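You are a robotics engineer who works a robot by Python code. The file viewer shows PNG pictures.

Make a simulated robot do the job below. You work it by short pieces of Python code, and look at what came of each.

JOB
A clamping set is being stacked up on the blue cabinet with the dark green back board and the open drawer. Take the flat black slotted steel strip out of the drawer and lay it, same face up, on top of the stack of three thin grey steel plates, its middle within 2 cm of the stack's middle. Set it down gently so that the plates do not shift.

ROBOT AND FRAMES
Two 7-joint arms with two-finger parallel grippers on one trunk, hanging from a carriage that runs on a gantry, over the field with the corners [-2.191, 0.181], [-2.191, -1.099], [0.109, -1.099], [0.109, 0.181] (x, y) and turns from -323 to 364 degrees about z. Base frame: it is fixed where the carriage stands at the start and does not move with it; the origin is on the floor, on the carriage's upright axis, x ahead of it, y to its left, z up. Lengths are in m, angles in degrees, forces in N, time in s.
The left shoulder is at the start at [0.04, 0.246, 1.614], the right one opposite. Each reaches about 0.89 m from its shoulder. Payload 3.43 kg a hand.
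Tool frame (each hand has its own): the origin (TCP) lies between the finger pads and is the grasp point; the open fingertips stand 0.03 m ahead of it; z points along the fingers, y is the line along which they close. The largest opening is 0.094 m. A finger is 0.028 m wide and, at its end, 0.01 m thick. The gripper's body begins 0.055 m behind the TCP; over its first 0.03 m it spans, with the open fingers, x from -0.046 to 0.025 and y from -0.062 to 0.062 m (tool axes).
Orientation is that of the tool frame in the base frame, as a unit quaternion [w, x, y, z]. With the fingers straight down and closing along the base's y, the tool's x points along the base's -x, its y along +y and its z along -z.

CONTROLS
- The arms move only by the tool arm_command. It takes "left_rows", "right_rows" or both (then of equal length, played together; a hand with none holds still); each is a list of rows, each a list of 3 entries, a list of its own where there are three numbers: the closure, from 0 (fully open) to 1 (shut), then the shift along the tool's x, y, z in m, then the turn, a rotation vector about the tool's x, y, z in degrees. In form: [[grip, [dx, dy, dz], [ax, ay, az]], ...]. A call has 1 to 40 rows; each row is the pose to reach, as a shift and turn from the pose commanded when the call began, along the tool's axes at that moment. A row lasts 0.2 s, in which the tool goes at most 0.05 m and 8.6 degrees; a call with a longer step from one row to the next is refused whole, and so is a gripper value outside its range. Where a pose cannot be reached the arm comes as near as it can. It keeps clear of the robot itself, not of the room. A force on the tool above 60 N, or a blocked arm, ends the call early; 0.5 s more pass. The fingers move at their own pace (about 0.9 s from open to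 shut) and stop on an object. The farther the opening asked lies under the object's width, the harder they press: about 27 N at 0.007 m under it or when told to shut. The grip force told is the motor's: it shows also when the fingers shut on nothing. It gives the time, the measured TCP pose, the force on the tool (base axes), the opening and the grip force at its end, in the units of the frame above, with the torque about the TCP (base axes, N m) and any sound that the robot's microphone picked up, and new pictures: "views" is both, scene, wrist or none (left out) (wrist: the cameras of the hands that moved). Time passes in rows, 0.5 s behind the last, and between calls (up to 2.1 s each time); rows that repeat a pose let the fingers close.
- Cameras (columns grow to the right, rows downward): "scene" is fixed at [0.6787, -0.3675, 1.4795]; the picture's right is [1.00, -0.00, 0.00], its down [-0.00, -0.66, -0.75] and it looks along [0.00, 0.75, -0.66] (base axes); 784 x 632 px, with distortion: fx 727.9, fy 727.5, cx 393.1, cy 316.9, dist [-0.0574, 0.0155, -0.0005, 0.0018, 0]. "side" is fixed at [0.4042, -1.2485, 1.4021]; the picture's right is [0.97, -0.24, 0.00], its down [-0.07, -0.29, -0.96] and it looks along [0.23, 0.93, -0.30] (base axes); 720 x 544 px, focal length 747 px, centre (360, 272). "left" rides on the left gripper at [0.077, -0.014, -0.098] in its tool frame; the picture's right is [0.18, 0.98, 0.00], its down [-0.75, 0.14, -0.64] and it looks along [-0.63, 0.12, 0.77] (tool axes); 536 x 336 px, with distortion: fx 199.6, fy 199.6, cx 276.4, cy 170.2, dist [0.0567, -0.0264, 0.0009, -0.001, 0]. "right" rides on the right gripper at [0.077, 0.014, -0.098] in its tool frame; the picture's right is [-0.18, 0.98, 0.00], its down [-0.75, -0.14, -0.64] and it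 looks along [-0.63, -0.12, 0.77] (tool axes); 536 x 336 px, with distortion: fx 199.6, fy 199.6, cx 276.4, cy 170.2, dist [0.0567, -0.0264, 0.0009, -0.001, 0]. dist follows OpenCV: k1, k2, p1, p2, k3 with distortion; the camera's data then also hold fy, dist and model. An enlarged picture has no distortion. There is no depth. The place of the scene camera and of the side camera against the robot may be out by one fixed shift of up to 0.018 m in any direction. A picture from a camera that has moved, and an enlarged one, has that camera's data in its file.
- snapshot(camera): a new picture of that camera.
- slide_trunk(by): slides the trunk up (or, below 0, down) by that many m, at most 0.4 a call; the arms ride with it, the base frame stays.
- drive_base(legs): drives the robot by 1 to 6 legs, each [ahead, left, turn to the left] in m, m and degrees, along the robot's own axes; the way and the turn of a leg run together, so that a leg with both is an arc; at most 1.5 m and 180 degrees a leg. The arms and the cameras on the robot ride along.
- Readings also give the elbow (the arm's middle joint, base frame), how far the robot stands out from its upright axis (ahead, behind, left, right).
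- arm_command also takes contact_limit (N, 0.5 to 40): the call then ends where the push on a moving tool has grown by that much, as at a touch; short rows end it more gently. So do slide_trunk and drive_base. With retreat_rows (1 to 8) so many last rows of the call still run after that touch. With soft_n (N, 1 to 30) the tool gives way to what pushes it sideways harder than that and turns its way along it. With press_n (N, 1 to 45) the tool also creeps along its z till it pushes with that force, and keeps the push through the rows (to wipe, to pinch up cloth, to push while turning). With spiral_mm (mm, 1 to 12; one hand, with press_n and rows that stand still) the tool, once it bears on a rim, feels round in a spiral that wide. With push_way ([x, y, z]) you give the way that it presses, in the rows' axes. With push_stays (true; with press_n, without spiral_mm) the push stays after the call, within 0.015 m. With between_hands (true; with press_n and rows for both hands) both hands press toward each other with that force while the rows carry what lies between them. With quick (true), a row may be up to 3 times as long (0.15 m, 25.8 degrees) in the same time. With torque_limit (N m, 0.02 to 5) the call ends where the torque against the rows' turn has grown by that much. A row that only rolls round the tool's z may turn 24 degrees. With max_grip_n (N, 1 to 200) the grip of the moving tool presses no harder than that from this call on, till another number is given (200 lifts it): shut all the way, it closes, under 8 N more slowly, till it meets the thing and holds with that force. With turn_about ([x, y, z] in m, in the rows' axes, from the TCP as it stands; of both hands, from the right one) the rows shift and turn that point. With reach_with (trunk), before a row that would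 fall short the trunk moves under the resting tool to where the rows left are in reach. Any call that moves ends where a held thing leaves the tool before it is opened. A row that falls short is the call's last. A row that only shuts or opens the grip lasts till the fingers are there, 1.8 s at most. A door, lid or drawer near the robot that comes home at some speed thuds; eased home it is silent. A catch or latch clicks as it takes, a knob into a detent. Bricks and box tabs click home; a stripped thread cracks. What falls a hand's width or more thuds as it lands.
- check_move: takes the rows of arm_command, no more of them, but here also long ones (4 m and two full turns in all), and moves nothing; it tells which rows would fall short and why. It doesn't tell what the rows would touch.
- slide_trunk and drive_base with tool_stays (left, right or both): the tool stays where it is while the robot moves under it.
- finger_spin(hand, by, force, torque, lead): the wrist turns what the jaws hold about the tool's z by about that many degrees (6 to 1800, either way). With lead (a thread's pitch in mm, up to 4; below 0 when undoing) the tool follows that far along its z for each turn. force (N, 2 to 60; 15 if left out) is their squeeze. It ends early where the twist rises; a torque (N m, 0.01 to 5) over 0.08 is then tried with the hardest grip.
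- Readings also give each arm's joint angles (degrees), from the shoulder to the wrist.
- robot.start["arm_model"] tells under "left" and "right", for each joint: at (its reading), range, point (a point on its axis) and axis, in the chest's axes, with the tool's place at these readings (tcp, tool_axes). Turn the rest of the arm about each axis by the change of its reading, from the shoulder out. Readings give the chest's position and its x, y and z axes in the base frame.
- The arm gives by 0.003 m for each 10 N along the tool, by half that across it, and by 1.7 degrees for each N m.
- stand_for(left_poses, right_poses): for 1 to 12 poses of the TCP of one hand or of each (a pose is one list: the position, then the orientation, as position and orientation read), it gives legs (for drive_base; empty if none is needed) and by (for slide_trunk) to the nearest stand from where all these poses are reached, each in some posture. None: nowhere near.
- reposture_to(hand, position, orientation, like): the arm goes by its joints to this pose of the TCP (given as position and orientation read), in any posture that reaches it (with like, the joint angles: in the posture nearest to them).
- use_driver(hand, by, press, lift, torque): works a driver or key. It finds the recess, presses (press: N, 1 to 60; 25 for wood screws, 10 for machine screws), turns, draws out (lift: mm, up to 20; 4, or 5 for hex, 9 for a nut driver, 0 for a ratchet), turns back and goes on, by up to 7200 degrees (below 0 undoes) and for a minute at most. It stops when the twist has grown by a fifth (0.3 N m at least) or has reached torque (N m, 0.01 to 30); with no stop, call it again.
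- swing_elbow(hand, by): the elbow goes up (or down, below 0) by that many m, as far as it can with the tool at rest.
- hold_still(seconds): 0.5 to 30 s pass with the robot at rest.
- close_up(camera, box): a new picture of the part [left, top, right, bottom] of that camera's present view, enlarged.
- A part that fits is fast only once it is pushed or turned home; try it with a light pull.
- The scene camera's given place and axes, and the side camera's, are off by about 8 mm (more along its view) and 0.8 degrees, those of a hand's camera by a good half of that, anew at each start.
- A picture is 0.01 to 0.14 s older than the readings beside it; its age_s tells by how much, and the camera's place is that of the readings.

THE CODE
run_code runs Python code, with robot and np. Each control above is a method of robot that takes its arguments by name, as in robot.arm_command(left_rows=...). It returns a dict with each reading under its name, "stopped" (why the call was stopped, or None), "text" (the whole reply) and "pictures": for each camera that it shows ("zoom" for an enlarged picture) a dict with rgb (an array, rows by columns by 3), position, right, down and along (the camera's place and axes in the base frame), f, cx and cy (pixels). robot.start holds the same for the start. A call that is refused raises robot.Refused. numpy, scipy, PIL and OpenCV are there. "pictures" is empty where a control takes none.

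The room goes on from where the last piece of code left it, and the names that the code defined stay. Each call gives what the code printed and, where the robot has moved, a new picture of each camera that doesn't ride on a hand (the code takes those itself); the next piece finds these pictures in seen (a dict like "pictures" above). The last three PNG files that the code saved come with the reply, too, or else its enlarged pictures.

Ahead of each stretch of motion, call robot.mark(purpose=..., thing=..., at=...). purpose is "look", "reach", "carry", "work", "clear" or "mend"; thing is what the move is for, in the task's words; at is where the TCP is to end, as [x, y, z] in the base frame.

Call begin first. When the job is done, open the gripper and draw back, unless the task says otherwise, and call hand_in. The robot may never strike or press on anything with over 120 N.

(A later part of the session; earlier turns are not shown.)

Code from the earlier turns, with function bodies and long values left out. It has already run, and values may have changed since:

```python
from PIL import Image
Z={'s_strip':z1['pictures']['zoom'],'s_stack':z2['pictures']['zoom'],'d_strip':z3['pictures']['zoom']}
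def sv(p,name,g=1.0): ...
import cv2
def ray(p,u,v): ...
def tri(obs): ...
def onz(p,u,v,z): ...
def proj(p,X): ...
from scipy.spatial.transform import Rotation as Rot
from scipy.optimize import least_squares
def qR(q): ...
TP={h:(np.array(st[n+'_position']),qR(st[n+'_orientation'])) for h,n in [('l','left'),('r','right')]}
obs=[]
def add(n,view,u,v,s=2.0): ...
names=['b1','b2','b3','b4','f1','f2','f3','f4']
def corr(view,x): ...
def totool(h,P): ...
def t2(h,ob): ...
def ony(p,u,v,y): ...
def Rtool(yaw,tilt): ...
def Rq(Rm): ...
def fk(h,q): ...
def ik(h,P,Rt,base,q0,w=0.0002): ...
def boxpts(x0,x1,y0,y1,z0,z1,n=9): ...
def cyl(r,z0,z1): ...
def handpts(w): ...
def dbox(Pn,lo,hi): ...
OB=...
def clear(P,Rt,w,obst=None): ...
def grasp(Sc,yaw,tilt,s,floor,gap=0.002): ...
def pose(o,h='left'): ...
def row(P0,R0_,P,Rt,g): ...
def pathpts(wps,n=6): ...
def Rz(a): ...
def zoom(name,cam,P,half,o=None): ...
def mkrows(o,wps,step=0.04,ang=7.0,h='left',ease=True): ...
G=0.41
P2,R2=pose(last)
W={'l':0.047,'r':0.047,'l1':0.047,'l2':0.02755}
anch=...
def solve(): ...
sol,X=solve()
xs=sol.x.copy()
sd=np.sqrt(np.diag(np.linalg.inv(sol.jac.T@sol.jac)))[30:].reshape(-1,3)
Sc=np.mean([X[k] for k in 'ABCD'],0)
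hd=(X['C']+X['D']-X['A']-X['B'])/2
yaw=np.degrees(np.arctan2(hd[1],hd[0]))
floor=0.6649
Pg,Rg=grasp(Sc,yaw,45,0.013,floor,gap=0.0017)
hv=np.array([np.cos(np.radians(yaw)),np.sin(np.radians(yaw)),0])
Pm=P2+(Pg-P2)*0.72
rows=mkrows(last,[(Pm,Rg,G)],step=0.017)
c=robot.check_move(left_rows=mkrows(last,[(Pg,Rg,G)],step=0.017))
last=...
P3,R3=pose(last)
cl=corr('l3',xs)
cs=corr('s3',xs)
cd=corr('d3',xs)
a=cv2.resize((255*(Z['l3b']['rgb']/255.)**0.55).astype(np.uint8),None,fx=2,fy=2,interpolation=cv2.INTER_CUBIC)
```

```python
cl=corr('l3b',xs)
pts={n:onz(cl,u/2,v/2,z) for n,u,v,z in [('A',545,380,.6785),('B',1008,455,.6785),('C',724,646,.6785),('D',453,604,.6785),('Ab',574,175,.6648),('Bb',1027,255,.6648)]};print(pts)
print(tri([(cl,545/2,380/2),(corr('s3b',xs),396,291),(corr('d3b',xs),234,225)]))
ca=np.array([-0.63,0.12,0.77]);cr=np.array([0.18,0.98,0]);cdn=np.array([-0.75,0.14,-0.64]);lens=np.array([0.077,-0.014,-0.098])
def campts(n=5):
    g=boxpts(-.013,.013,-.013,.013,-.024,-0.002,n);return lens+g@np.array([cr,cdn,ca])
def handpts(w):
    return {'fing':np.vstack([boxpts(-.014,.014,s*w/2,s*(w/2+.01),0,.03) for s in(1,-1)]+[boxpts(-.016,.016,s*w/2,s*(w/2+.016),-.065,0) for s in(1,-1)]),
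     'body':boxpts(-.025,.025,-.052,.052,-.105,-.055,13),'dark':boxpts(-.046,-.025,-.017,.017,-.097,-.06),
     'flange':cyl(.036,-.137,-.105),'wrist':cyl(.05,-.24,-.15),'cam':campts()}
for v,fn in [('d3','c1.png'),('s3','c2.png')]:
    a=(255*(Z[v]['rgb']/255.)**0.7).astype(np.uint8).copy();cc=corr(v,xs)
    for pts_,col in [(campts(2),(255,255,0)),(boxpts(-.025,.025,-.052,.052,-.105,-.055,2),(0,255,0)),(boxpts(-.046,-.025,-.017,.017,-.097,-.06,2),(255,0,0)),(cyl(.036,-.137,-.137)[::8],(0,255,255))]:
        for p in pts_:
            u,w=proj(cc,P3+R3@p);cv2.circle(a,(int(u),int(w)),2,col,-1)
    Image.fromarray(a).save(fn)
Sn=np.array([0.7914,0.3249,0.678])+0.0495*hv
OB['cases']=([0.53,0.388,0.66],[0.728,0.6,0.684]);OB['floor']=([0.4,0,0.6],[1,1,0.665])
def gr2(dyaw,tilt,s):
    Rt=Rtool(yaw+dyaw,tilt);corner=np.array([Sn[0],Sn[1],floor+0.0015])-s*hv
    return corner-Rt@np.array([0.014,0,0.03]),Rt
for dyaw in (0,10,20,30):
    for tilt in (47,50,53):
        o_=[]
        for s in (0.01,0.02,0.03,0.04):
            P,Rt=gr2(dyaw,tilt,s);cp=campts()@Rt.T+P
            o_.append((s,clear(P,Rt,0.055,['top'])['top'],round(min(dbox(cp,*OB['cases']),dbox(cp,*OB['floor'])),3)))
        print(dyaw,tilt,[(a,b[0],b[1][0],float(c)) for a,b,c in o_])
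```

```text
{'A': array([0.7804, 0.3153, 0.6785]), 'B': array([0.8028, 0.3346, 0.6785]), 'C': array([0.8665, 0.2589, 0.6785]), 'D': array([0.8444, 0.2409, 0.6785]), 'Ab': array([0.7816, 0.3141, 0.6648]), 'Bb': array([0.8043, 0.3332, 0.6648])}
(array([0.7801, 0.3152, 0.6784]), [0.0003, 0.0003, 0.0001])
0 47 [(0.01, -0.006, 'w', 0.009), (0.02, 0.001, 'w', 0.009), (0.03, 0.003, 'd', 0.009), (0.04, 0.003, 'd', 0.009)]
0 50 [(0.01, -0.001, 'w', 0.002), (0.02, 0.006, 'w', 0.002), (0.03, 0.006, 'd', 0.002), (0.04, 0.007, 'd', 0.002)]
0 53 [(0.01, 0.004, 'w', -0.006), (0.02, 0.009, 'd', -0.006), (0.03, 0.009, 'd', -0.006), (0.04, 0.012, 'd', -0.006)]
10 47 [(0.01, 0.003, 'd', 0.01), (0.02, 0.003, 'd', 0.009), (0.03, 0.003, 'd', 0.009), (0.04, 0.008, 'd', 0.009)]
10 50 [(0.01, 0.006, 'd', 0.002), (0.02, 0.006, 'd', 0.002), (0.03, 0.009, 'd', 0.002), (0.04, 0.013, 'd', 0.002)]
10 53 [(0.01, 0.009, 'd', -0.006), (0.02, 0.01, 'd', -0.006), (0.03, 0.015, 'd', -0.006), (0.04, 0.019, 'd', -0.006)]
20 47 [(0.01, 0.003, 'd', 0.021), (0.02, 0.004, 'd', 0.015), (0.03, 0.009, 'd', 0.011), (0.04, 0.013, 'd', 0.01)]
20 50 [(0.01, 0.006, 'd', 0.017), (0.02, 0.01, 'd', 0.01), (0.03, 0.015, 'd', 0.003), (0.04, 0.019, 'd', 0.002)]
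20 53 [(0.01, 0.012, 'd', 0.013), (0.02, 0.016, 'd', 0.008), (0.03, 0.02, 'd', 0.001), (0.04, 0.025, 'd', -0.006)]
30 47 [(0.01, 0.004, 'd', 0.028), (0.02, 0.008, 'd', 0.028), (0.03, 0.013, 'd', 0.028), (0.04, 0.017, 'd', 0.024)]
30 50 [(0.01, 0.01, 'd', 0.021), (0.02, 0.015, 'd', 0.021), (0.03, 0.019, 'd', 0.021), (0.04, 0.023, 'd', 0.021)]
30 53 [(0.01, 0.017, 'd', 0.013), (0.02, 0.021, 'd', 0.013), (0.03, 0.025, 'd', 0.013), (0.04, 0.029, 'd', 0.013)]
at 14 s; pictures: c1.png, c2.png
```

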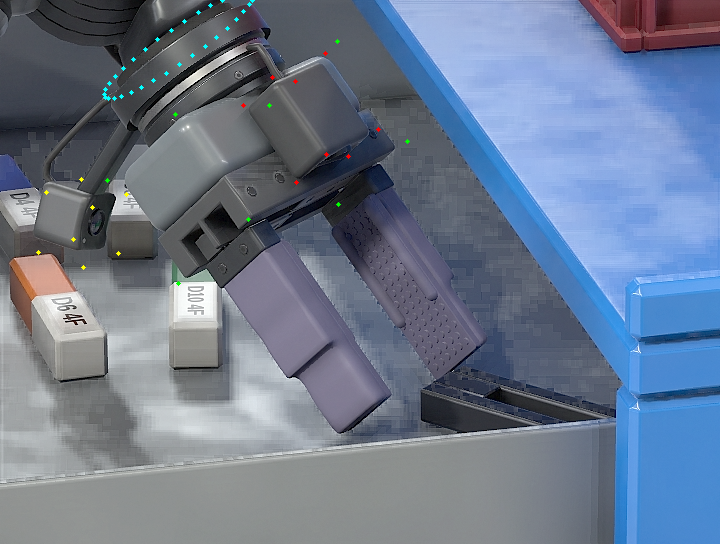

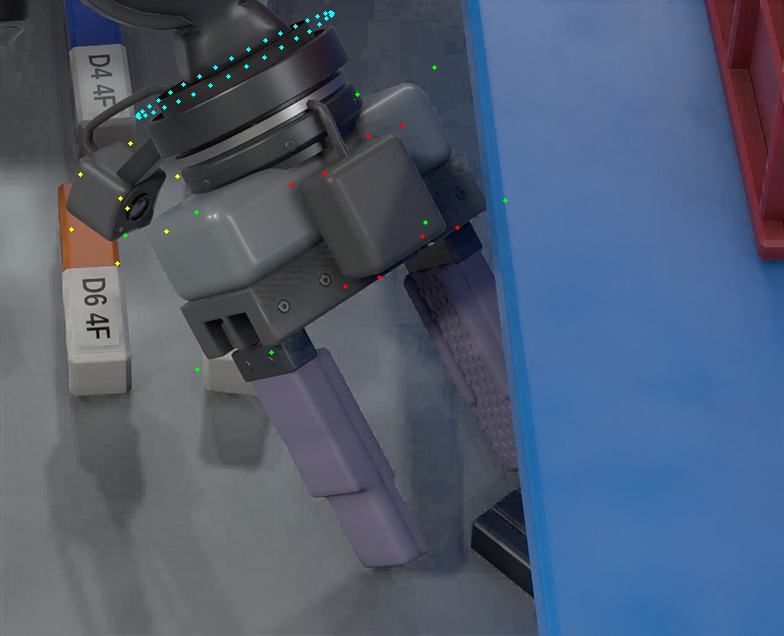

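```python
Sn=np.mean([pts[k] for k in 'ABCD'],0);Sn[2]=0.678;print(Sn)
yv=np.array([-hv[1],hv[0],0])
c0=P3+R3@[0.014,0,0.03]
cg=np.array([Sn[0],Sn[1],floor+0.0016])-0.029*hv
d=cg-c0;print(d@hv,d@yv)
def atcorner(c,tilt):
    Rt=Rtool(yaw,tilt);return c-Rt@np.array([0.014,0,0.03]),Rt
w1=atcorner(c0+0.3*(d@hv)*hv+0.8*(d@yv)*yv+[0,0,0.0007],47.3);Pg,Rg=atcorner(cg,48.5)
print(Pg,clear(*w1,0.055,['top']),clear(Pg,Rg,0.055,['top']))
rows=mkrows(last,[(*w1,G),(Pg,Rg,G)],step=0.005,ang=1.0)
c=robot.check_move(left_rows=rows);print(len(rows),c['text'])
if 'every row' in c['text']:
    robot.mark(purpose='reach',thing='flat black slotted steel strip',at=[float(v) for v in Pg])
    last=robot.arm_command(left_rows=rows,contact_limit=4);print(last['text'])
P4,R4=pose(last)
print('corner',P4+R4@[0.014,0,0.03],cg,np.degrees(Rot.from_matrix(Rg.T@R4).as_rotvec()))
zoom('l4','left',Sn-0.03*hv,110);zoom('d4','side',Sn+[-0.05,0.05,0.04],60);zoom('s4','scene',Sn+[-0.07,0.06,0.06],90)
a=cv2.resize((255*(Z['l4']['rgb']/255.)**0.55).astype(np.uint8),None,fx=2,fy=2,interpolation=cv2.INTER_CUBIC)
for k in pts:
    u,v=2*proj(corr('l4',xs),pts[k]);cv2.circle(a,(int(u),int(v)),3,(255,255,0),-1)
Image.fromarray(a).save('c0.png');sv(Z['d4'],'c1.png',0.7);sv(Z['s4'],'c2.png',0.7)
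```

```text
[0.8235 0.2874 0.678 ]
0.03494030893763995 0.010768581765430184
[0.7962 0.3196 0.6969] {'top': (0.01, 'dark')} {'top': (0.004, 'dark')}
8 every row is in reach
t: 16.6
left_position: [0.7962, 0.3218, 0.697]
left_orientation: [0.37, 0.381, 0.83, -0.172]
left_contact_force: [-0.7, 0.2, 0.4]
left_ft_torque: [-0.01, 0.01, -0.05]
left_width: 0.0551
left_grip_force: 0.1
left_joint angles: [29.9, 8.6, 84.1, 43.9, -37.2, -58.2, -66.2]
left_elbow: [0.4193, 0.3147, 0.9939]
right_position: [0.4429, -0.1147, 0.7542]
right_orientation: [0.001, 0.284, 0.959, 0.001]
right_contact_force: [0.1, 0.4, 0.4]
right_ft_torque: [-0.02, -0.01, -0.03]
right_width: 0.0942
right_grip_force: 0.1
right_joint angles: [13.2, -6.9, -25.9, 77.9, -7.1, -92.8, 33.7]
right_elbow: [0.0849, -0.0849, 0.9574]
left joints allow a turn about the tool's z of: [290.0, -360.0]
trunk travel left (down, up): [-0.431, 0.35]
robot x, y, heading: [0.0661, 0.1542, -33.1]
stands out: [0.561, 0.094, 0.637, 0.31]
chest position: [0.0672, 0.155, 1.2786]
chest axes: [[0.8384, -0.545, 0.0], [0.545, 0.8384, 0.0], [0.0, 0.0, 1.0]]
corner [0.8046 0.3119 0.6666] [0.8047 0.3095 0.6665] [-0.0491  0.3522 -0.3182]
at 17 s; pictures: scene, side, c0.png, c1.png, c2.png
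```

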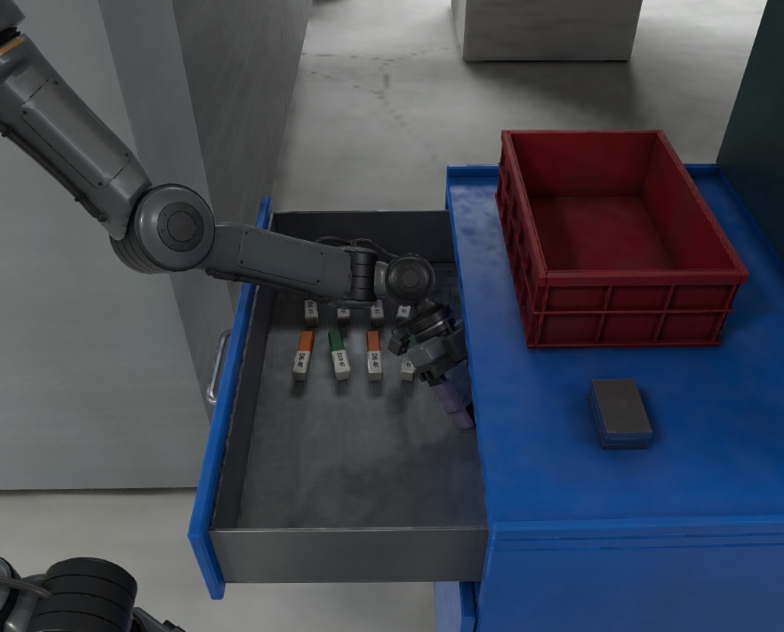

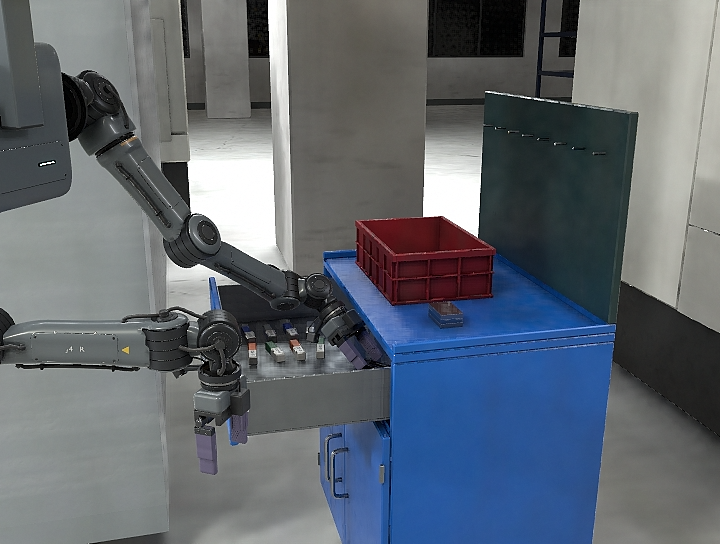

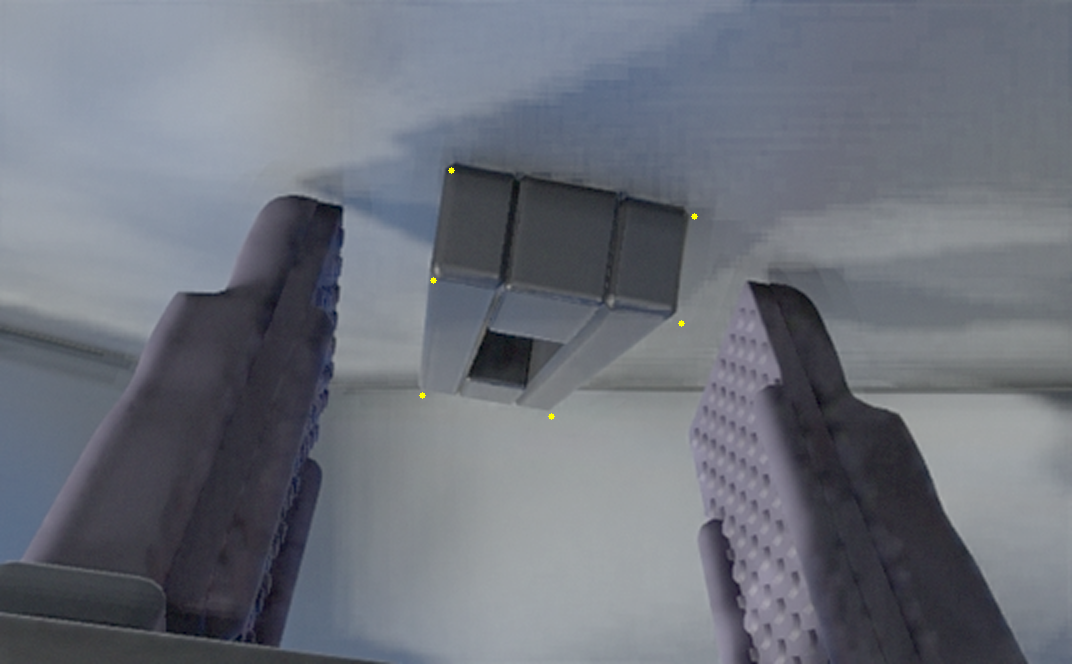

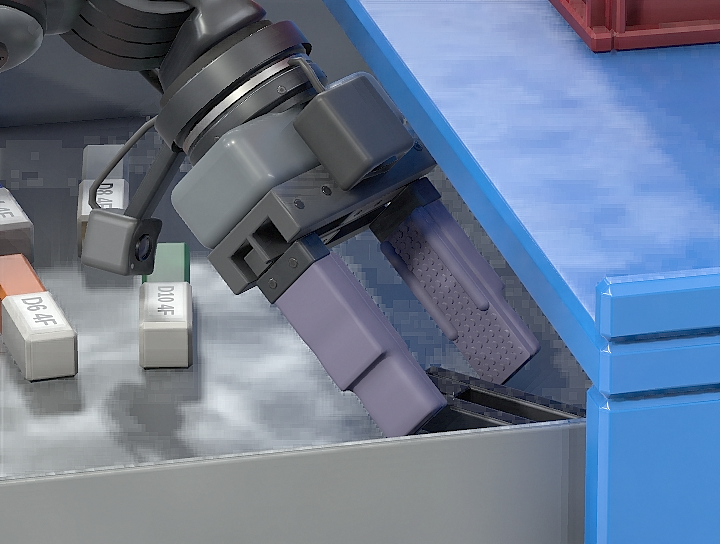

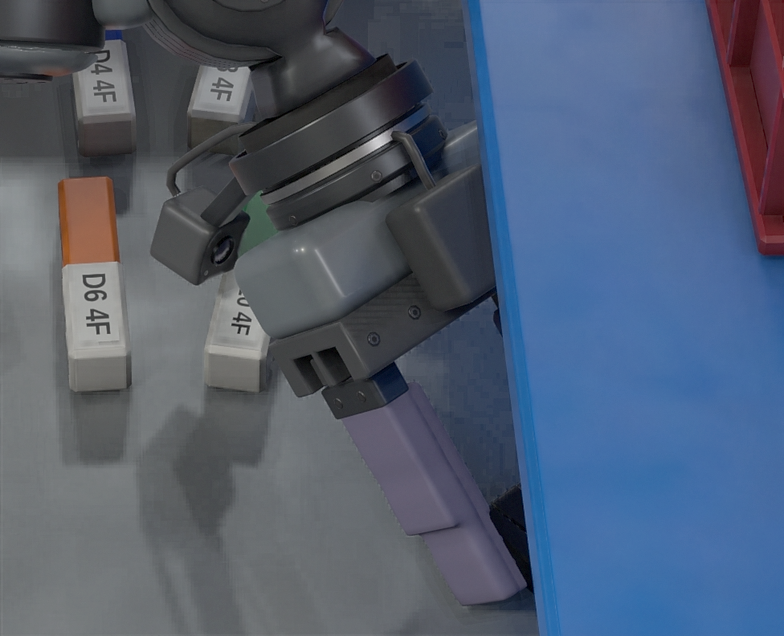

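```python
robot.mark(purpose='reach',thing='flat black slotted steel strip',at=[float(v) for v in P4])
last=robot.arm_command(left_rows=[[1.0,[0,0,0],[0,0,0]]]);print(last['text'])
P5,R5=pose(last)
zoom('l5','left',Sn-0.03*hv,110)
a=cv2.resize((255*(Z['l5']['rgb']/255.)**0.55).astype(np.uint8),None,fx=2,fy=2,interpolation=cv2.INTER_CUBIC);Image.fromarray(a).save('c0.png')
```

```text
t: 17.4
left_position: [0.7962, 0.3216, 0.697]
left_orientation: [0.371, 0.382, 0.829, -0.171]
left_contact_force: [0.1, -0.1, 0.7]
left_mean force: [-0.16, -0.04, 0.11]
left_ft_torque: [-0.07, -0.09, -0.04]
left_width: 0.0295
left_grip_force: 26.6
left_joint angles: [29.9, 8.6, 84.1, 43.9, -37.2, -58.1, -66.2]
left_elbow: [0.4193, 0.3147, 0.9939]
right_position: [0.4429, -0.1148, 0.7542]
right_orientation: [0.001, 0.284, 0.959, 0.001]
right_contact_force: [1.0, -0.3, 1.3]
right_mean force: [0.29, 0.07, 0.1]
right_ft_torque: [-0.03, -0.02, 0.02]
right_width: 0.0942
right_grip_force: 0.1
right_joint angles: [13.2, -6.9, -25.8, 77.9, -7.1, -92.8, 33.7]
right_elbow: [0.0849, -0.0849, 0.9574]
left joints allow a turn about the tool's z of: [290.0, -360.0]
trunk travel left (down, up): [-0.431, 0.35]
robot x, y, heading: [0.0661, 0.1542, -33.1]
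stands out: [0.558, 0.094, 0.637, 0.31]
chest position: [0.0672, 0.155, 1.2786]
chest axes: [[0.8384, -0.5451, 0.0], [0.5451, 0.8384, 0.0], [0.0, 0.0, 1.0]]
at 17 s; pictures: scene, side, c0.png
```

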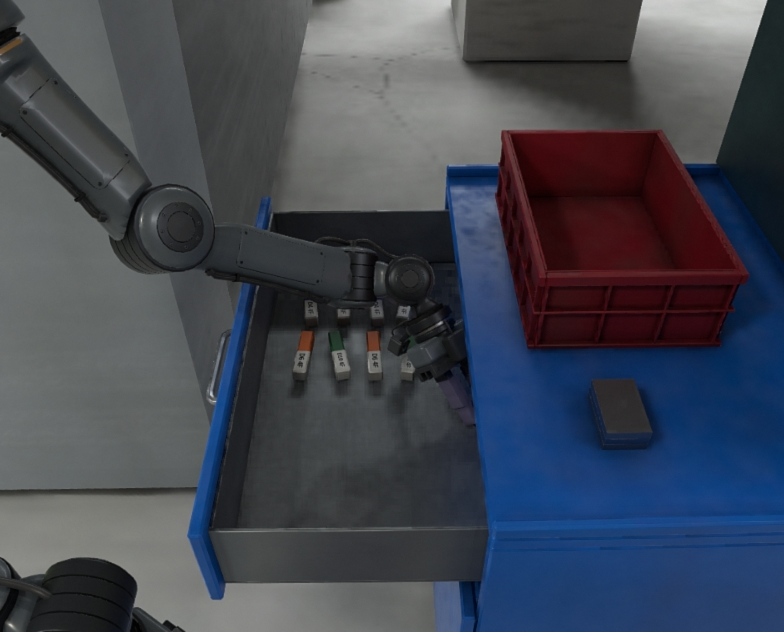

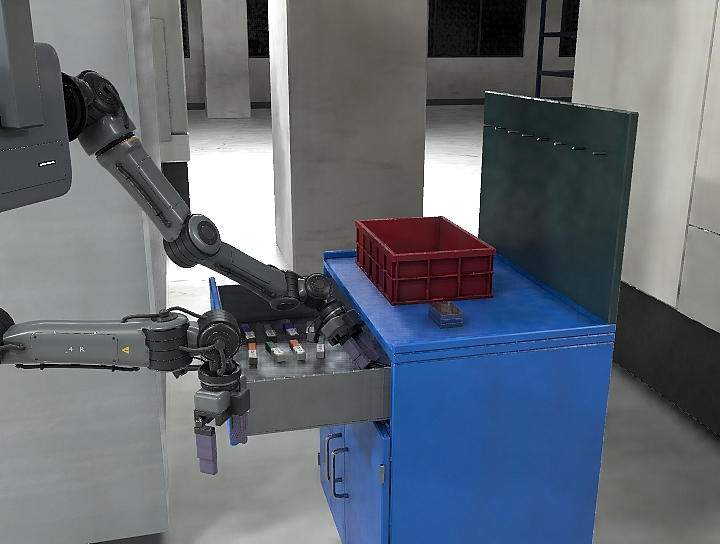

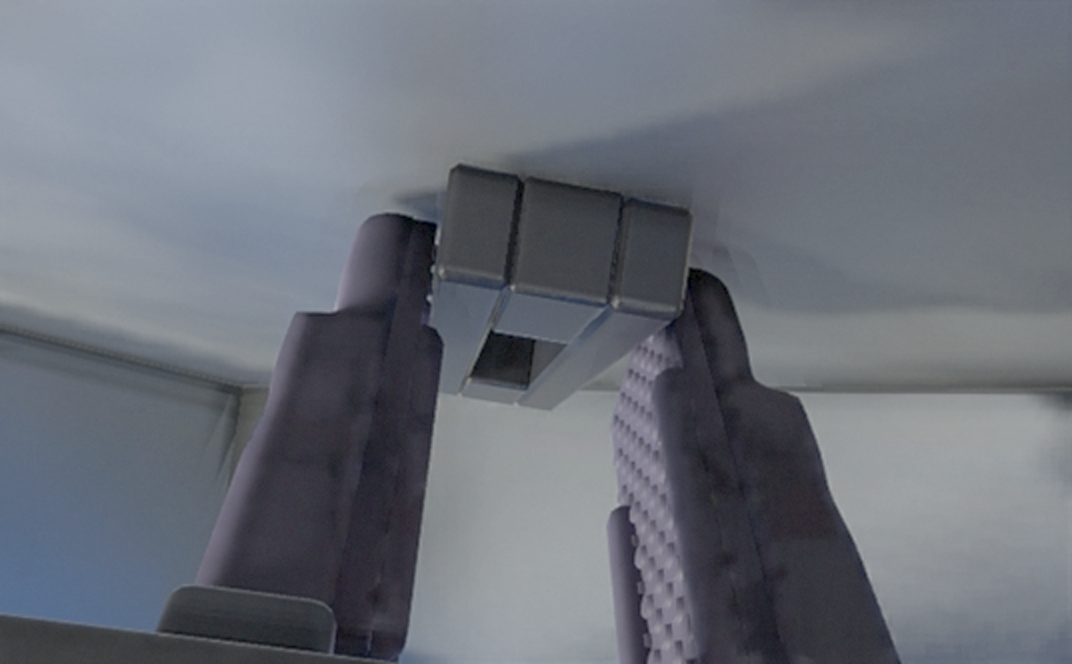

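```python
# strip in the tool frame, from the hand camera
cl=corr('l5',xs)
pp={n:onz(cl,u/2,v/2,z) for n,u,v,z in [('A',437,275,.6785),('B',682,316,.6785),('C',551,410,.6785)]};print(pp)
yv=np.array([-hv[1],hv[0],0])
ctr=Sn+yv*(((P5+R5@[0.014,0,0.03])-Sn)@yv);ctr[2]=floor+0.007
ST=R5.T@(ctr-P5);SR=R5.T@np.column_stack([hv,yv,[0,0,1]]);print('strip centre in tool',ST)
_hp=handpts
def handpts(w):
    d=_hp(w);d['strip']=ST+boxpts(-.05,.05,-.015,.015,-.007,.007,7)@SR.T;return d
off=[(-0.006,0,0.0015),(-0.014,0,0.003),(-0.024,0,0.005),(-0.035,-0.001,0.011),(-0.047,-0.003,0.02),(-0.06,-0.006,0.032),(-0.07,-0.009,0.044)]
qn=np.array(last['left_joint angles']);bs=(0.0672,0.155,-33.03,1.2786);q=qn
for d in off:
    P=P5+d;q,e,pt=ik('left',P,R5,bs,q,w=0.001)
    fa=np.linspace(pt[3],pt[4],20);print(d,clear(P,R5,0.03,['top','cases']),'forearm axis to front',round(dbox(fa,*OB['front']),3),q.round())
rows=[row(P5,R5,P5+d,R5,1.0) for d in off]
c=robot.check_move(left_rows=rows);print(c['text'])
```

```text
{'A': array([0.7787, 0.3174, 0.6785]), 'B': array([0.7996, 0.3365, 0.6785]), 'C': array([0.859 , 0.2649, 0.6785])}
strip centre in tool [-0.0104 -0.0001  0.0493]
(-0.006, 0, 0.0015) {'top': (0.003, 'dark'), 'cases': (0.008, 'cam')} forearm axis to front 0.108 [ 30.   7.  85.  46. -39. -59. -65.]
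(-0.014, 0, 0.003) {'top': (0.007, 'dark'), 'cases': (0.009, 'cam')} forearm axis to front 0.102 [ 29.   6.  86.  49. -40. -60. -65.]
(-0.024, 0, 0.005) {'top': (0.01, 'body'), 'cases': (0.011, 'cam')} forearm axis to front 0.096 [ 29.   4.  87.  52. -42. -62. -63.]
(-0.035, -0.001, 0.011) {'top': (0.014, 'body'), 'cases': (0.017, 'cam')} forearm axis to front 0.09 [ 29.   2.  89.  57. -45. -64. -62.]
(-0.047, -0.003, 0.02) {'top': (0.019, 'body'), 'cases': (0.026, 'cam')} forearm axis to front 0.087 [ 29.  -1.  91.  62. -48. -67. -60.]
(-0.06, -0.006, 0.032) {'top': (0.022, 'body'), 'cases': (0.038, 'cam')} forearm axis to front 0.085 [ 30.  -4.  93.  68. -52. -70. -58.]
(-0.07, -0.009, 0.044) {'top': (0.026, 'body'), 'cases': (0.05, 'cam')} forearm axis to front 0.085 [ 32.  -6.  96.  72. -56. -73. -56.]
every row is in reach
at 17 s; pictures: scene, side
```

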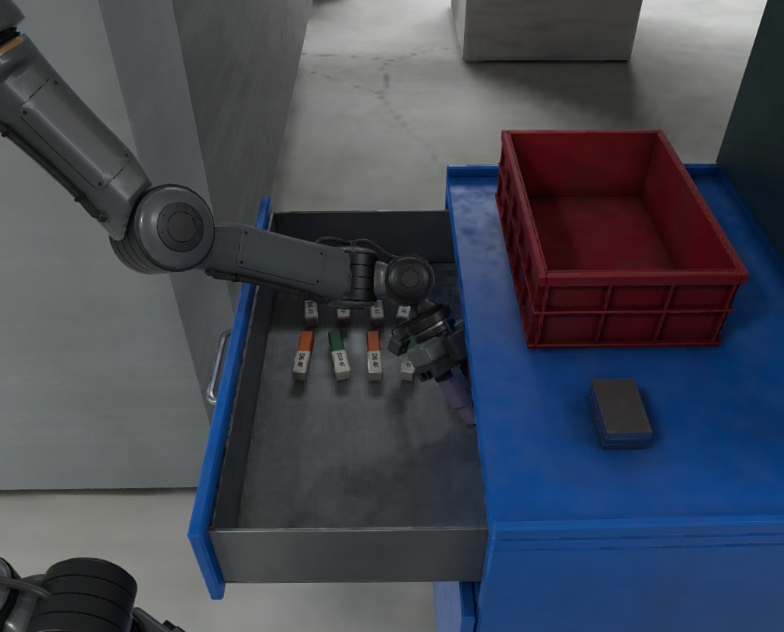

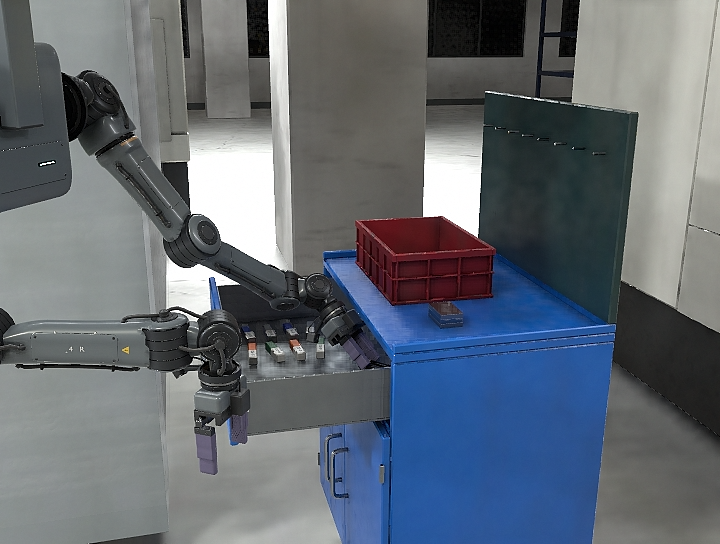

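```python
Kc=np.array([0.9381,0.1705,0.8507])
Rpl=Rz(-yaw)@R5
Ppl=Kc+[0,0,0.007]-Rpl@ST;print(Ppl)
robot.mark(purpose='carry',thing='flat black slotted steel strip',at=[float(v) for v in Ppl])
last=robot.arm_command(left_rows=rows);print(last['text'])
P6,R6=pose(last)
def strip_overlay(name,P,Rt,scale=1,g=0.6):
    a=(255*(Z[name]['rgb']/255.)**g).astype(np.uint8)
    a=cv2.resize(a,None,fx=scale,fy=scale,interpolation=cv2.INTER_CUBIC) if scale!=1 else a.copy()
    for p in ST+boxpts(-.05,.05,-.015,.015,-.007,.007,2)@SR.T:
        u,v=scale*proj(corr(name,xs),P+Rt@p);cv2.circle(a,(int(u),int(v)),2,(255,255,0),-1)
    return a
cc=P6+R6@ST
zoom('l6','left',cc-0.03*hv,110);zoom('d6','side',cc,50);zoom('s6','scene',cc,70)
Image.fromarray(strip_overlay('l6',P6,R6,2)).save('c0.png');Image.fromarray(strip_overlay('d6',P6,R6)).save('c1.png');Image.fromarray(strip_overlay('s6',P6,R6)).save('c2.png')
```

```text
[0.8944 0.1705 0.8828]
t: 19.9
left_position: [0.7265, 0.311, 0.7415]
left_orientation: [0.368, 0.383, 0.83, -0.172]
left_contact_force: [-0.2, -0.8, -1.9]
left_ft_torque: [0.06, 0.09, -0.01]
left_width: 0.0295
left_grip_force: 26.9
left_joint angles: [31.8, -6.3, 95.4, 72.4, -55.3, -73.1, -55.7]
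left_elbow: [0.3799, 0.2362, 0.9859]
right_position: [0.4432, -0.1153, 0.7551]
right_orientation: [0.001, 0.284, 0.959, 0.001]
right_contact_force: [0.4, 0.5, -0.6]
right_ft_torque: [0.02, 0.01, 0.0]
right_width: 0.0942
right_grip_force: 0.1
right_joint angles: [13.2, -6.9, -25.9, 77.9, -7.1, -92.8, 33.8]
right_elbow: [0.0849, -0.0849, 0.9574]
left joints allow a turn about the tool's z of: [230.0, -360.0]
trunk travel left (down, up): [-0.431, 0.35]
robot x, y, heading: [0.0661, 0.1542, -33.1]
stands out: [0.516, 0.094, 0.593, 0.31]
chest position: [0.0671, 0.1549, 1.2782]
chest axes: [[0.8384, -0.545, -0.0001], [0.545, 0.8384, -0.0001], [0.0001, 0.0, 1.0]]
at 20 s; pictures: scene, side, c0.png, c1.png, c2.png
```

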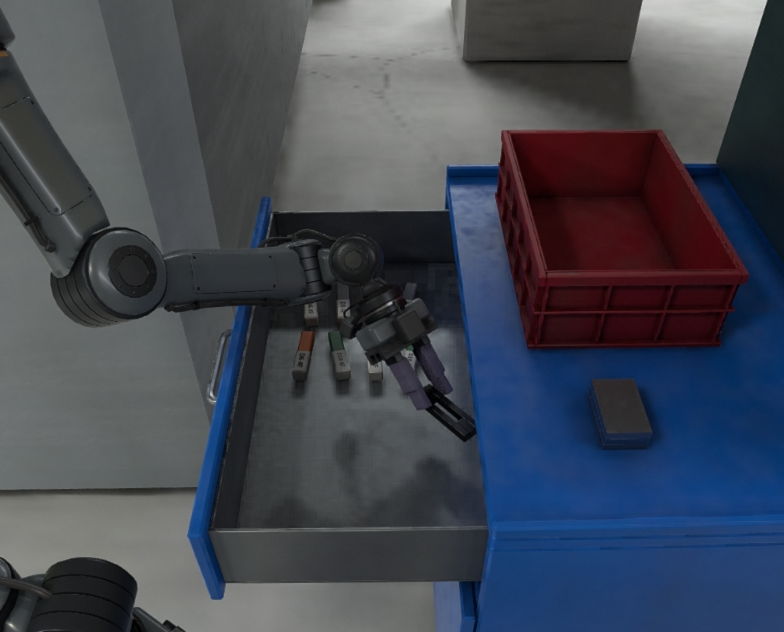

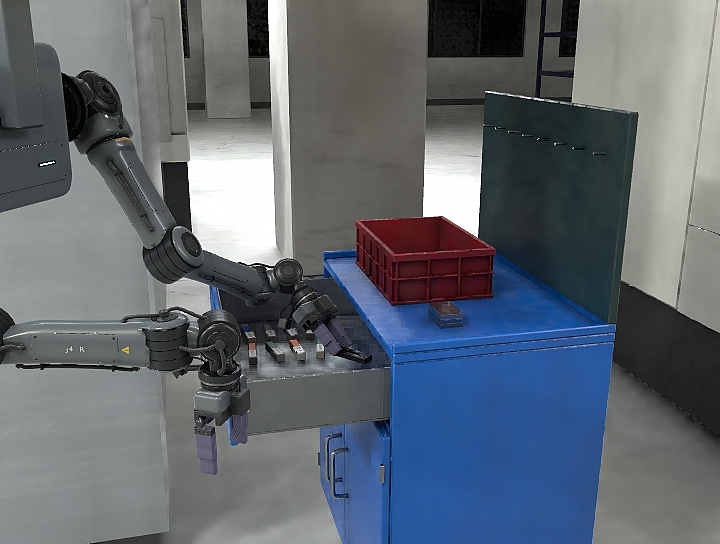

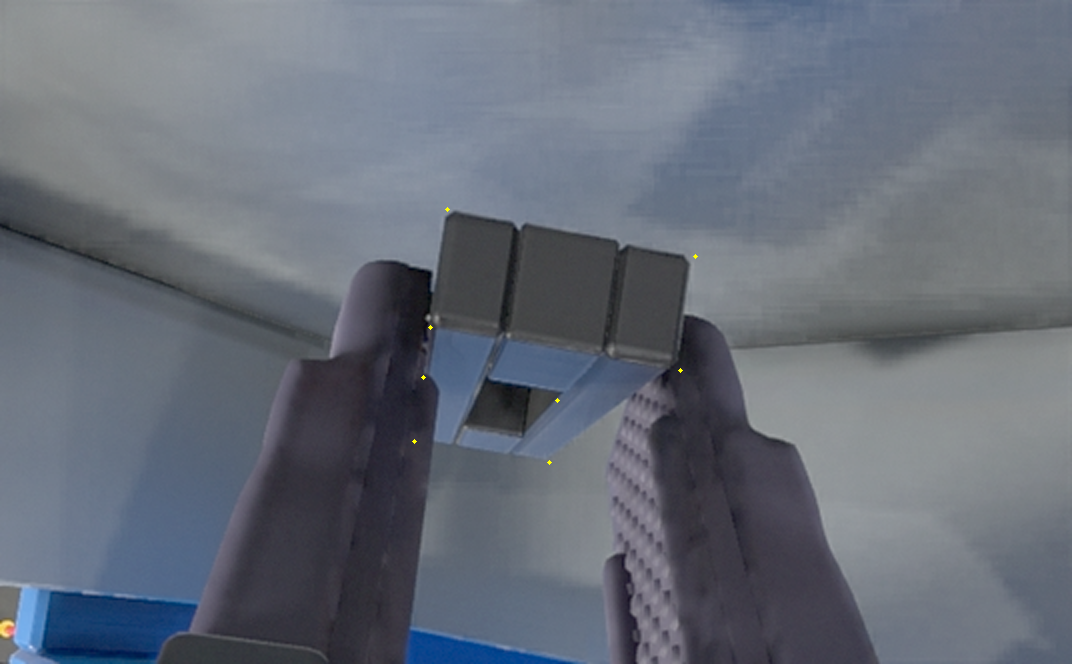

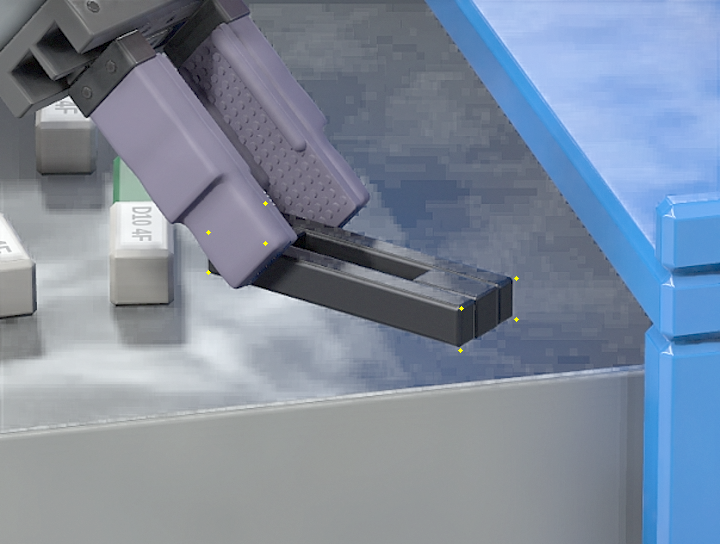

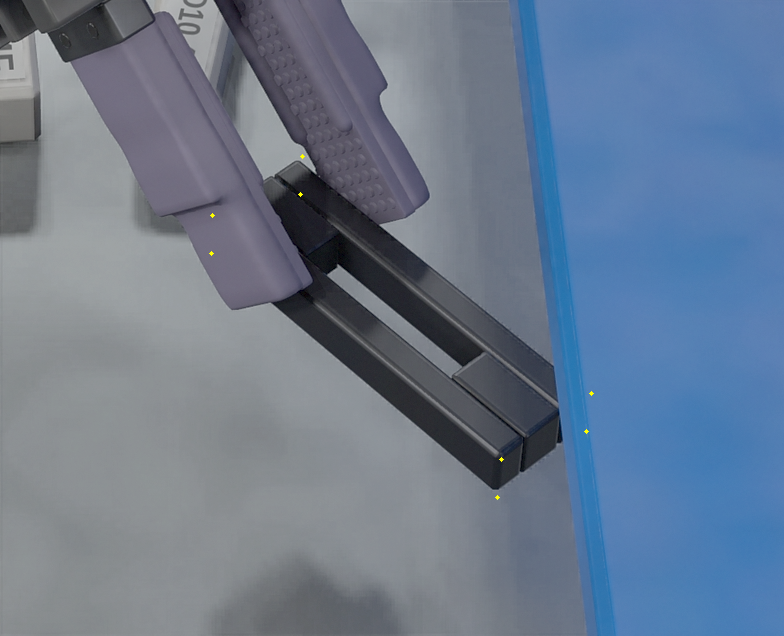

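```python
from scipy.interpolate import CubicSpline, PchipInterpolator
OB['stack']=([0.913,0.1305,0.82],[0.9632,0.2105,0.8507])
Ph=Ppl+[0,0,0.012]
wp=np.array([P6,[0.697,0.302,0.775],[0.683,0.29,0.82],[0.688,0.27,0.868],[0.725,0.237,0.903],[0.795,0.198,0.922],[0.86,0.176,0.917],Ph])
ya=np.array([0,0,0,0.05,0.3,0.7,0.96,1.0])
sl=np.r_[0,np.cumsum(np.linalg.norm(np.diff(wp,axis=0),axis=1))]
cs_=CubicSpline(sl,wp,bc_type='natural');ys=PchipInterpolator(sl,ya)
N=22;tt=np.linspace(0,1,N+1)[1:];ss=sl[-1]*(0.35*tt+0.65*(0.5-0.5*np.cos(np.pi*tt)))
rv=Rot.from_matrix(Rpl@R6.T).as_rotvec()
path=[(cs_(s),Rot.from_rotvec(rv*float(ys(s))).as_matrix()@R6) for s in ss]
q=np.array(last['left_joint angles'])
for P,Rt in path:
    q,e,pt=ik('left',P,Rt,bs,q,w=0.001);fa=np.linspace(pt[3],pt[4],20)
    print(P.round(3),clear(P,Rt,0.03,['top','crate','stack']),round(dbox(fa,*OB['front']),3),q.round())
rows=[row(P6,R6,P,Rt,1.0) for P,Rt in path]
c=robot.check_move(left_rows=rows);print(c['text'])
z=robot.close_up(camera='scene',box=[560,360,680,460])['pictures']['zoom'];sv(z,'c0.png')
```

```text
[0.721 0.31  0.747] {'top': (0.031, 'body'), 'crate': (0.106, 'body'), 'stack': (0.156, 'strip')} 0.087 [ 33.  -7.  97.  74. -57. -74. -55.]
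[0.714 0.308 0.754] {'top': (0.038, 'body'), 'crate': (0.113, 'body'), 'stack': (0.157, 'strip')} 0.086 [ 34.  -9.  99.  77. -60. -76. -54.]
[0.705 0.305 0.763] {'top': (0.047, 'body'), 'crate': (0.117, 'strip'), 'stack': (0.159, 'strip')} 0.087 [ 36. -10. 102.  80. -63. -79. -53.]
[0.697 0.302 0.775] {'top': (0.044, 'strip'), 'crate': (0.117, 'strip'), 'stack': (0.16, 'strip')} 0.089 [ 39. -11. 106.  84. -67. -82. -52.]
[0.69  0.298 0.791] {'top': (0.032, 'strip'), 'crate': (0.117, 'strip'), 'stack': (0.161, 'strip')} 0.096 [ 43. -12. 111.  88. -71. -87. -52.]
[0.685 0.293 0.809] {'top': (0.022, 'strip'), 'crate': (0.117, 'strip'), 'stack': (0.161, 'strip')} 0.109 [ 49. -13. 116.  92. -73. -91. -53.]
[0.682 0.287 0.83 ] {'top': (0.022, 'strip'), 'crate': (0.119, 'strip'), 'stack': (0.16, 'strip')} 0.127 [ 54. -14. 119.  96. -74. -95. -55.]
[0.683 0.279 0.851] {'top': (0.02, 'strip'), 'crate': (0.121, 'strip'), 'stack': (0.157, 'strip')} 0.145 [ 57. -16. 120. 100. -74. -97. -55.]
[0.69  0.268 0.871] {'top': (0.021, 'strip'), 'crate': (0.121, 'strip'), 'stack': (0.149, 'strip')} 0.163 [ 57. -19. 116. 103. -73. -96. -50.]
[0.702 0.255 0.887] {'top': (0.034, 'strip'), 'crate': (0.115, 'strip'), 'stack': (0.132, 'strip')} 0.179 [ 50. -23. 104. 106. -69. -89. -40.]
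[0.719 0.241 0.9  ] {'top': (0.046, 'strip'), 'crate': (0.104, 'fing'), 'stack': (0.111, 'strip')} 0.191 [ 32. -23.  79. 107. -63. -77. -20.]
[0.739 0.228 0.909] {'top': (0.056, 'strip'), 'crate': (0.094, 'fing'), 'stack': (0.09, 'strip')} 0.193 [ 21. -21.  59. 108. -40. -71. -19.]
[0.759 0.216 0.916] {'top': (0.062, 'strip'), 'crate': (0.087, 'fing'), 'stack': (0.071, 'strip')} 0.19 [ 14. -15.  43. 107. -20. -67. -18.]
[0.78  0.205 0.92 ] {'top': (0.067, 'strip'), 'crate': (0.081, 'fing'), 'stack': (0.054, 'strip')} 0.187 [ 12.  -9.  31. 104.  -3. -64. -17.]
[0.801 0.196 0.923] {'top': (0.069, 'strip'), 'crate': (0.078, 'fing'), 'stack': (0.043, 'strip')} 0.185 [ 13.  -4.  23. 100.   9. -62. -16.]
[0.821 0.188 0.924] {'top': (0.071, 'strip'), 'crate': (0.08, 'fing'), 'stack': (0.041, 'strip')} 0.184 [ 16.  -1.  17.  95.  19. -60. -15.]
[0.84  0.181 0.923] {'top': (0.069, 'strip'), 'crate': (0.077, 'body'), 'stack': (0.04, 'strip')} 0.186 [ 19.   2.  13.  89.  26. -58. -14.]
[0.856 0.177 0.919] {'top': (0.065, 'strip'), 'crate': (0.074, 'body'), 'stack': (0.036, 'strip')} 0.189 [ 22.   2.  12.  84.  29. -56. -13.]
[0.869 0.174 0.912] {'top': (0.059, 'strip'), 'crate': (0.072, 'body'), 'stack': (0.03, 'strip')} 0.192 [ 25.   3.  12.  80.  29. -54. -12.]
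[0.88  0.172 0.906] {'top': (0.053, 'strip'), 'crate': (0.071, 'body'), 'stack': (0.023, 'strip')} 0.195 [ 26.   3.  12.  76.  29. -52. -11.]
[0.888 0.171 0.9  ] {'top': (0.046, 'strip'), 'crate': (0.072, 'body'), 'stack': (0.017, 'strip')} 0.198 [ 28.   3.  12.  73.  28. -50. -10.]
[0.894 0.17  0.895] {'top': (0.042, 'strip'), 'crate': (0.073, 'body'), 'stack': (0.012, 'strip')} 0.2 [ 29.   3.  13.  70.  27. -49.  -9.]
every row is in reach
at 20 s; pictures: scene, side, c0.png
```

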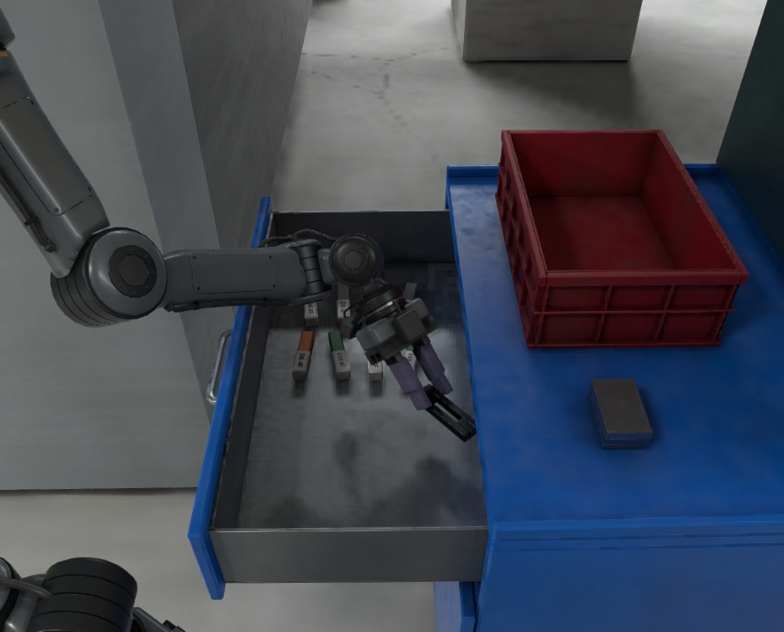

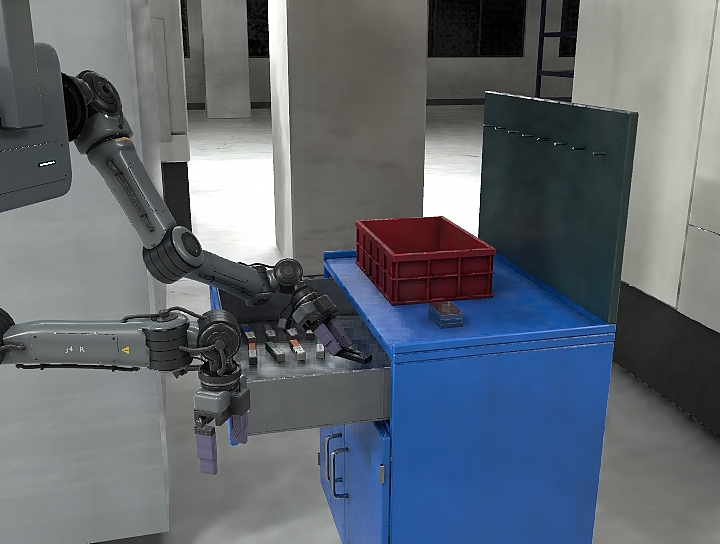

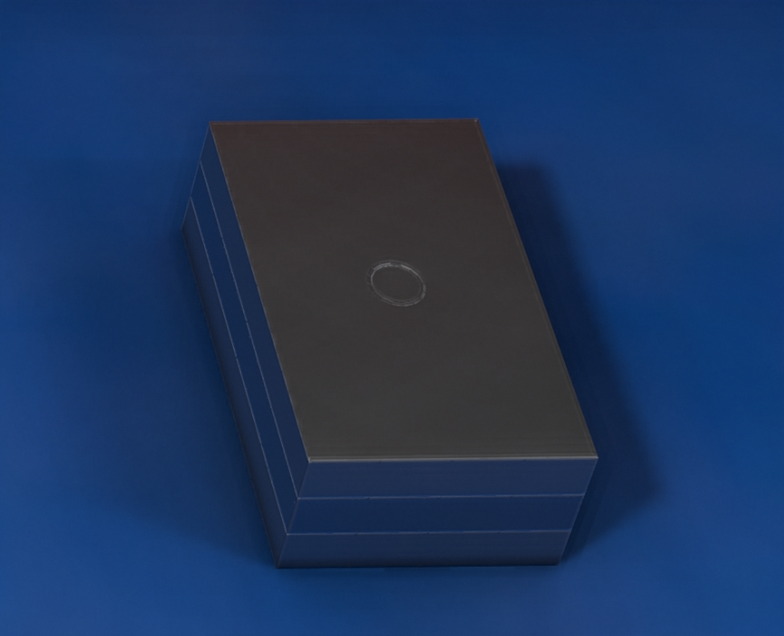

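```python
wp=np.array([P6,[0.696,0.314,0.775],[0.682,0.316,0.82],[0.687,0.307,0.868],[0.726,0.272,0.903],[0.796,0.216,0.922],[0.86,0.181,0.917],Ph])
sl=np.r_[0,np.cumsum(np.linalg.norm(np.diff(wp,axis=0),axis=1))]
cs_=CubicSpline(sl,wp,bc_type='natural');ys=PchipInterpolator(sl,ya)
N=24;tt=np.linspace(0,1,N+1)[1:];ss=sl[-1]*(0.35*tt+0.65*(0.5-0.5*np.cos(np.pi*tt)))
path=[(cs_(s),Rot.from_rotvec(rv*float(ys(s))).as_matrix()@R6) for s in ss]
q=np.array(last['left_joint angles']);qs=[];cl_=[]
for P,Rt in path:
    q,e,pt=ik('left',P,Rt,bs,q,w=0.001);qs.append(q);c=clear(P,Rt,0.03,['top','crate','stack']);cl_.append([c[k][0] for k in c])
print(np.min(qs,0).round(),np.max(qs,0).round(),np.min(cl_,0))
rows=[row(P6,R6,P,Rt,1.0) for P,Rt in path]
c=robot.check_move(left_rows=rows);print(c['text'])
if 'every row' in c['text'] and np.min(cl_,0)[0]>0.017 and np.min(cl_,0)[1]>0.04:
    robot.mark(purpose='carry',thing='flat black slotted steel strip',at=[float(v) for v in Ppl])
    last=robot.arm_command(left_rows=rows);print(last['text'])
    P7,R7=pose(last);cc=P7+R7@ST;print(cc,R7@SR)
    zoom('l7','left',cc-0.03*np.array([1,0,0.3]),110);zoom('d7','side',cc-[0,0,0.015],55);zoom('s7','scene',cc-[0,0,0.015],75)
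    for n,f,sc in [('l7','c0.png',2),('d7','c1.png',1),('s7','c2.png',1)]:
        a=strip_overlay(n,P7,R7,sc,0.7)
        for k in ['fl','fr','nl','nr','c']:
            u,v=sc*proj(corr(n,xs),X[k]);cv2.circle(a,(int(u),int(v)),2,(0,255,0),-1)
        Image.fromarray(a).save(f)
```

```text
[  15.  -23.   17.   70.  -74. -102.  -60.] [ 61.  -1. 125. 108.  31. -46. -18.] [0.019 0.063 0.012]
every row is in reach
t: 27.1
left_position: [0.8936, 0.1709, 0.8958]
left_orientation: [0.41, -0.002, 0.912, 0.0]
left_contact_force: [-0.2, -0.8, -2.1]
left_ft_torque: [0.0, 0.12, 0.04]
left_width: 0.0295
left_grip_force: 26.9
left_joint angles: [26.0, 24.9, -12.0, 72.5, 6.3, -57.0, 37.0]
left_elbow: [0.4449, 0.3649, 1.0125]
right_position: [0.4429, -0.1152, 0.755]
right_orientation: [0.001, 0.284, 0.959, 0.001]
right_contact_force: [0.7, -0.6, -1.1]
right_ft_torque: [-0.02, -0.01, 0.0]
right_width: 0.0942
right_grip_force: 0.0
right_joint angles: [13.2, -6.9, -25.9, 77.8, -7.1, -92.8, 33.8]
right_elbow: [0.0849, -0.0849, 0.9574]
left joints allow a turn about the tool's z of: [330.0, -300.0]
trunk travel left (down, up): [-0.431, 0.35]
robot x, y, heading: [0.0661, 0.1542, -33.1]
stands out: [0.724, 0.094, 0.502, 0.31]
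chest position: [0.0669, 0.155, 1.2785]
chest axes: [[0.8384, -0.5451, -0.0002], [0.5451, 0.8384, -0.0001], [0.0003, 0.0, 1.0]]
[0.9374 0.1709 0.8708] [[ 1.     -0.0007 -0.0034]
 [ 0.0007  1.      0.0016]
 [ 0.0034 -0.0016  1.    ]]
at 27 s; pictures: scene, side, c0.png, c1.png, c2.png
```

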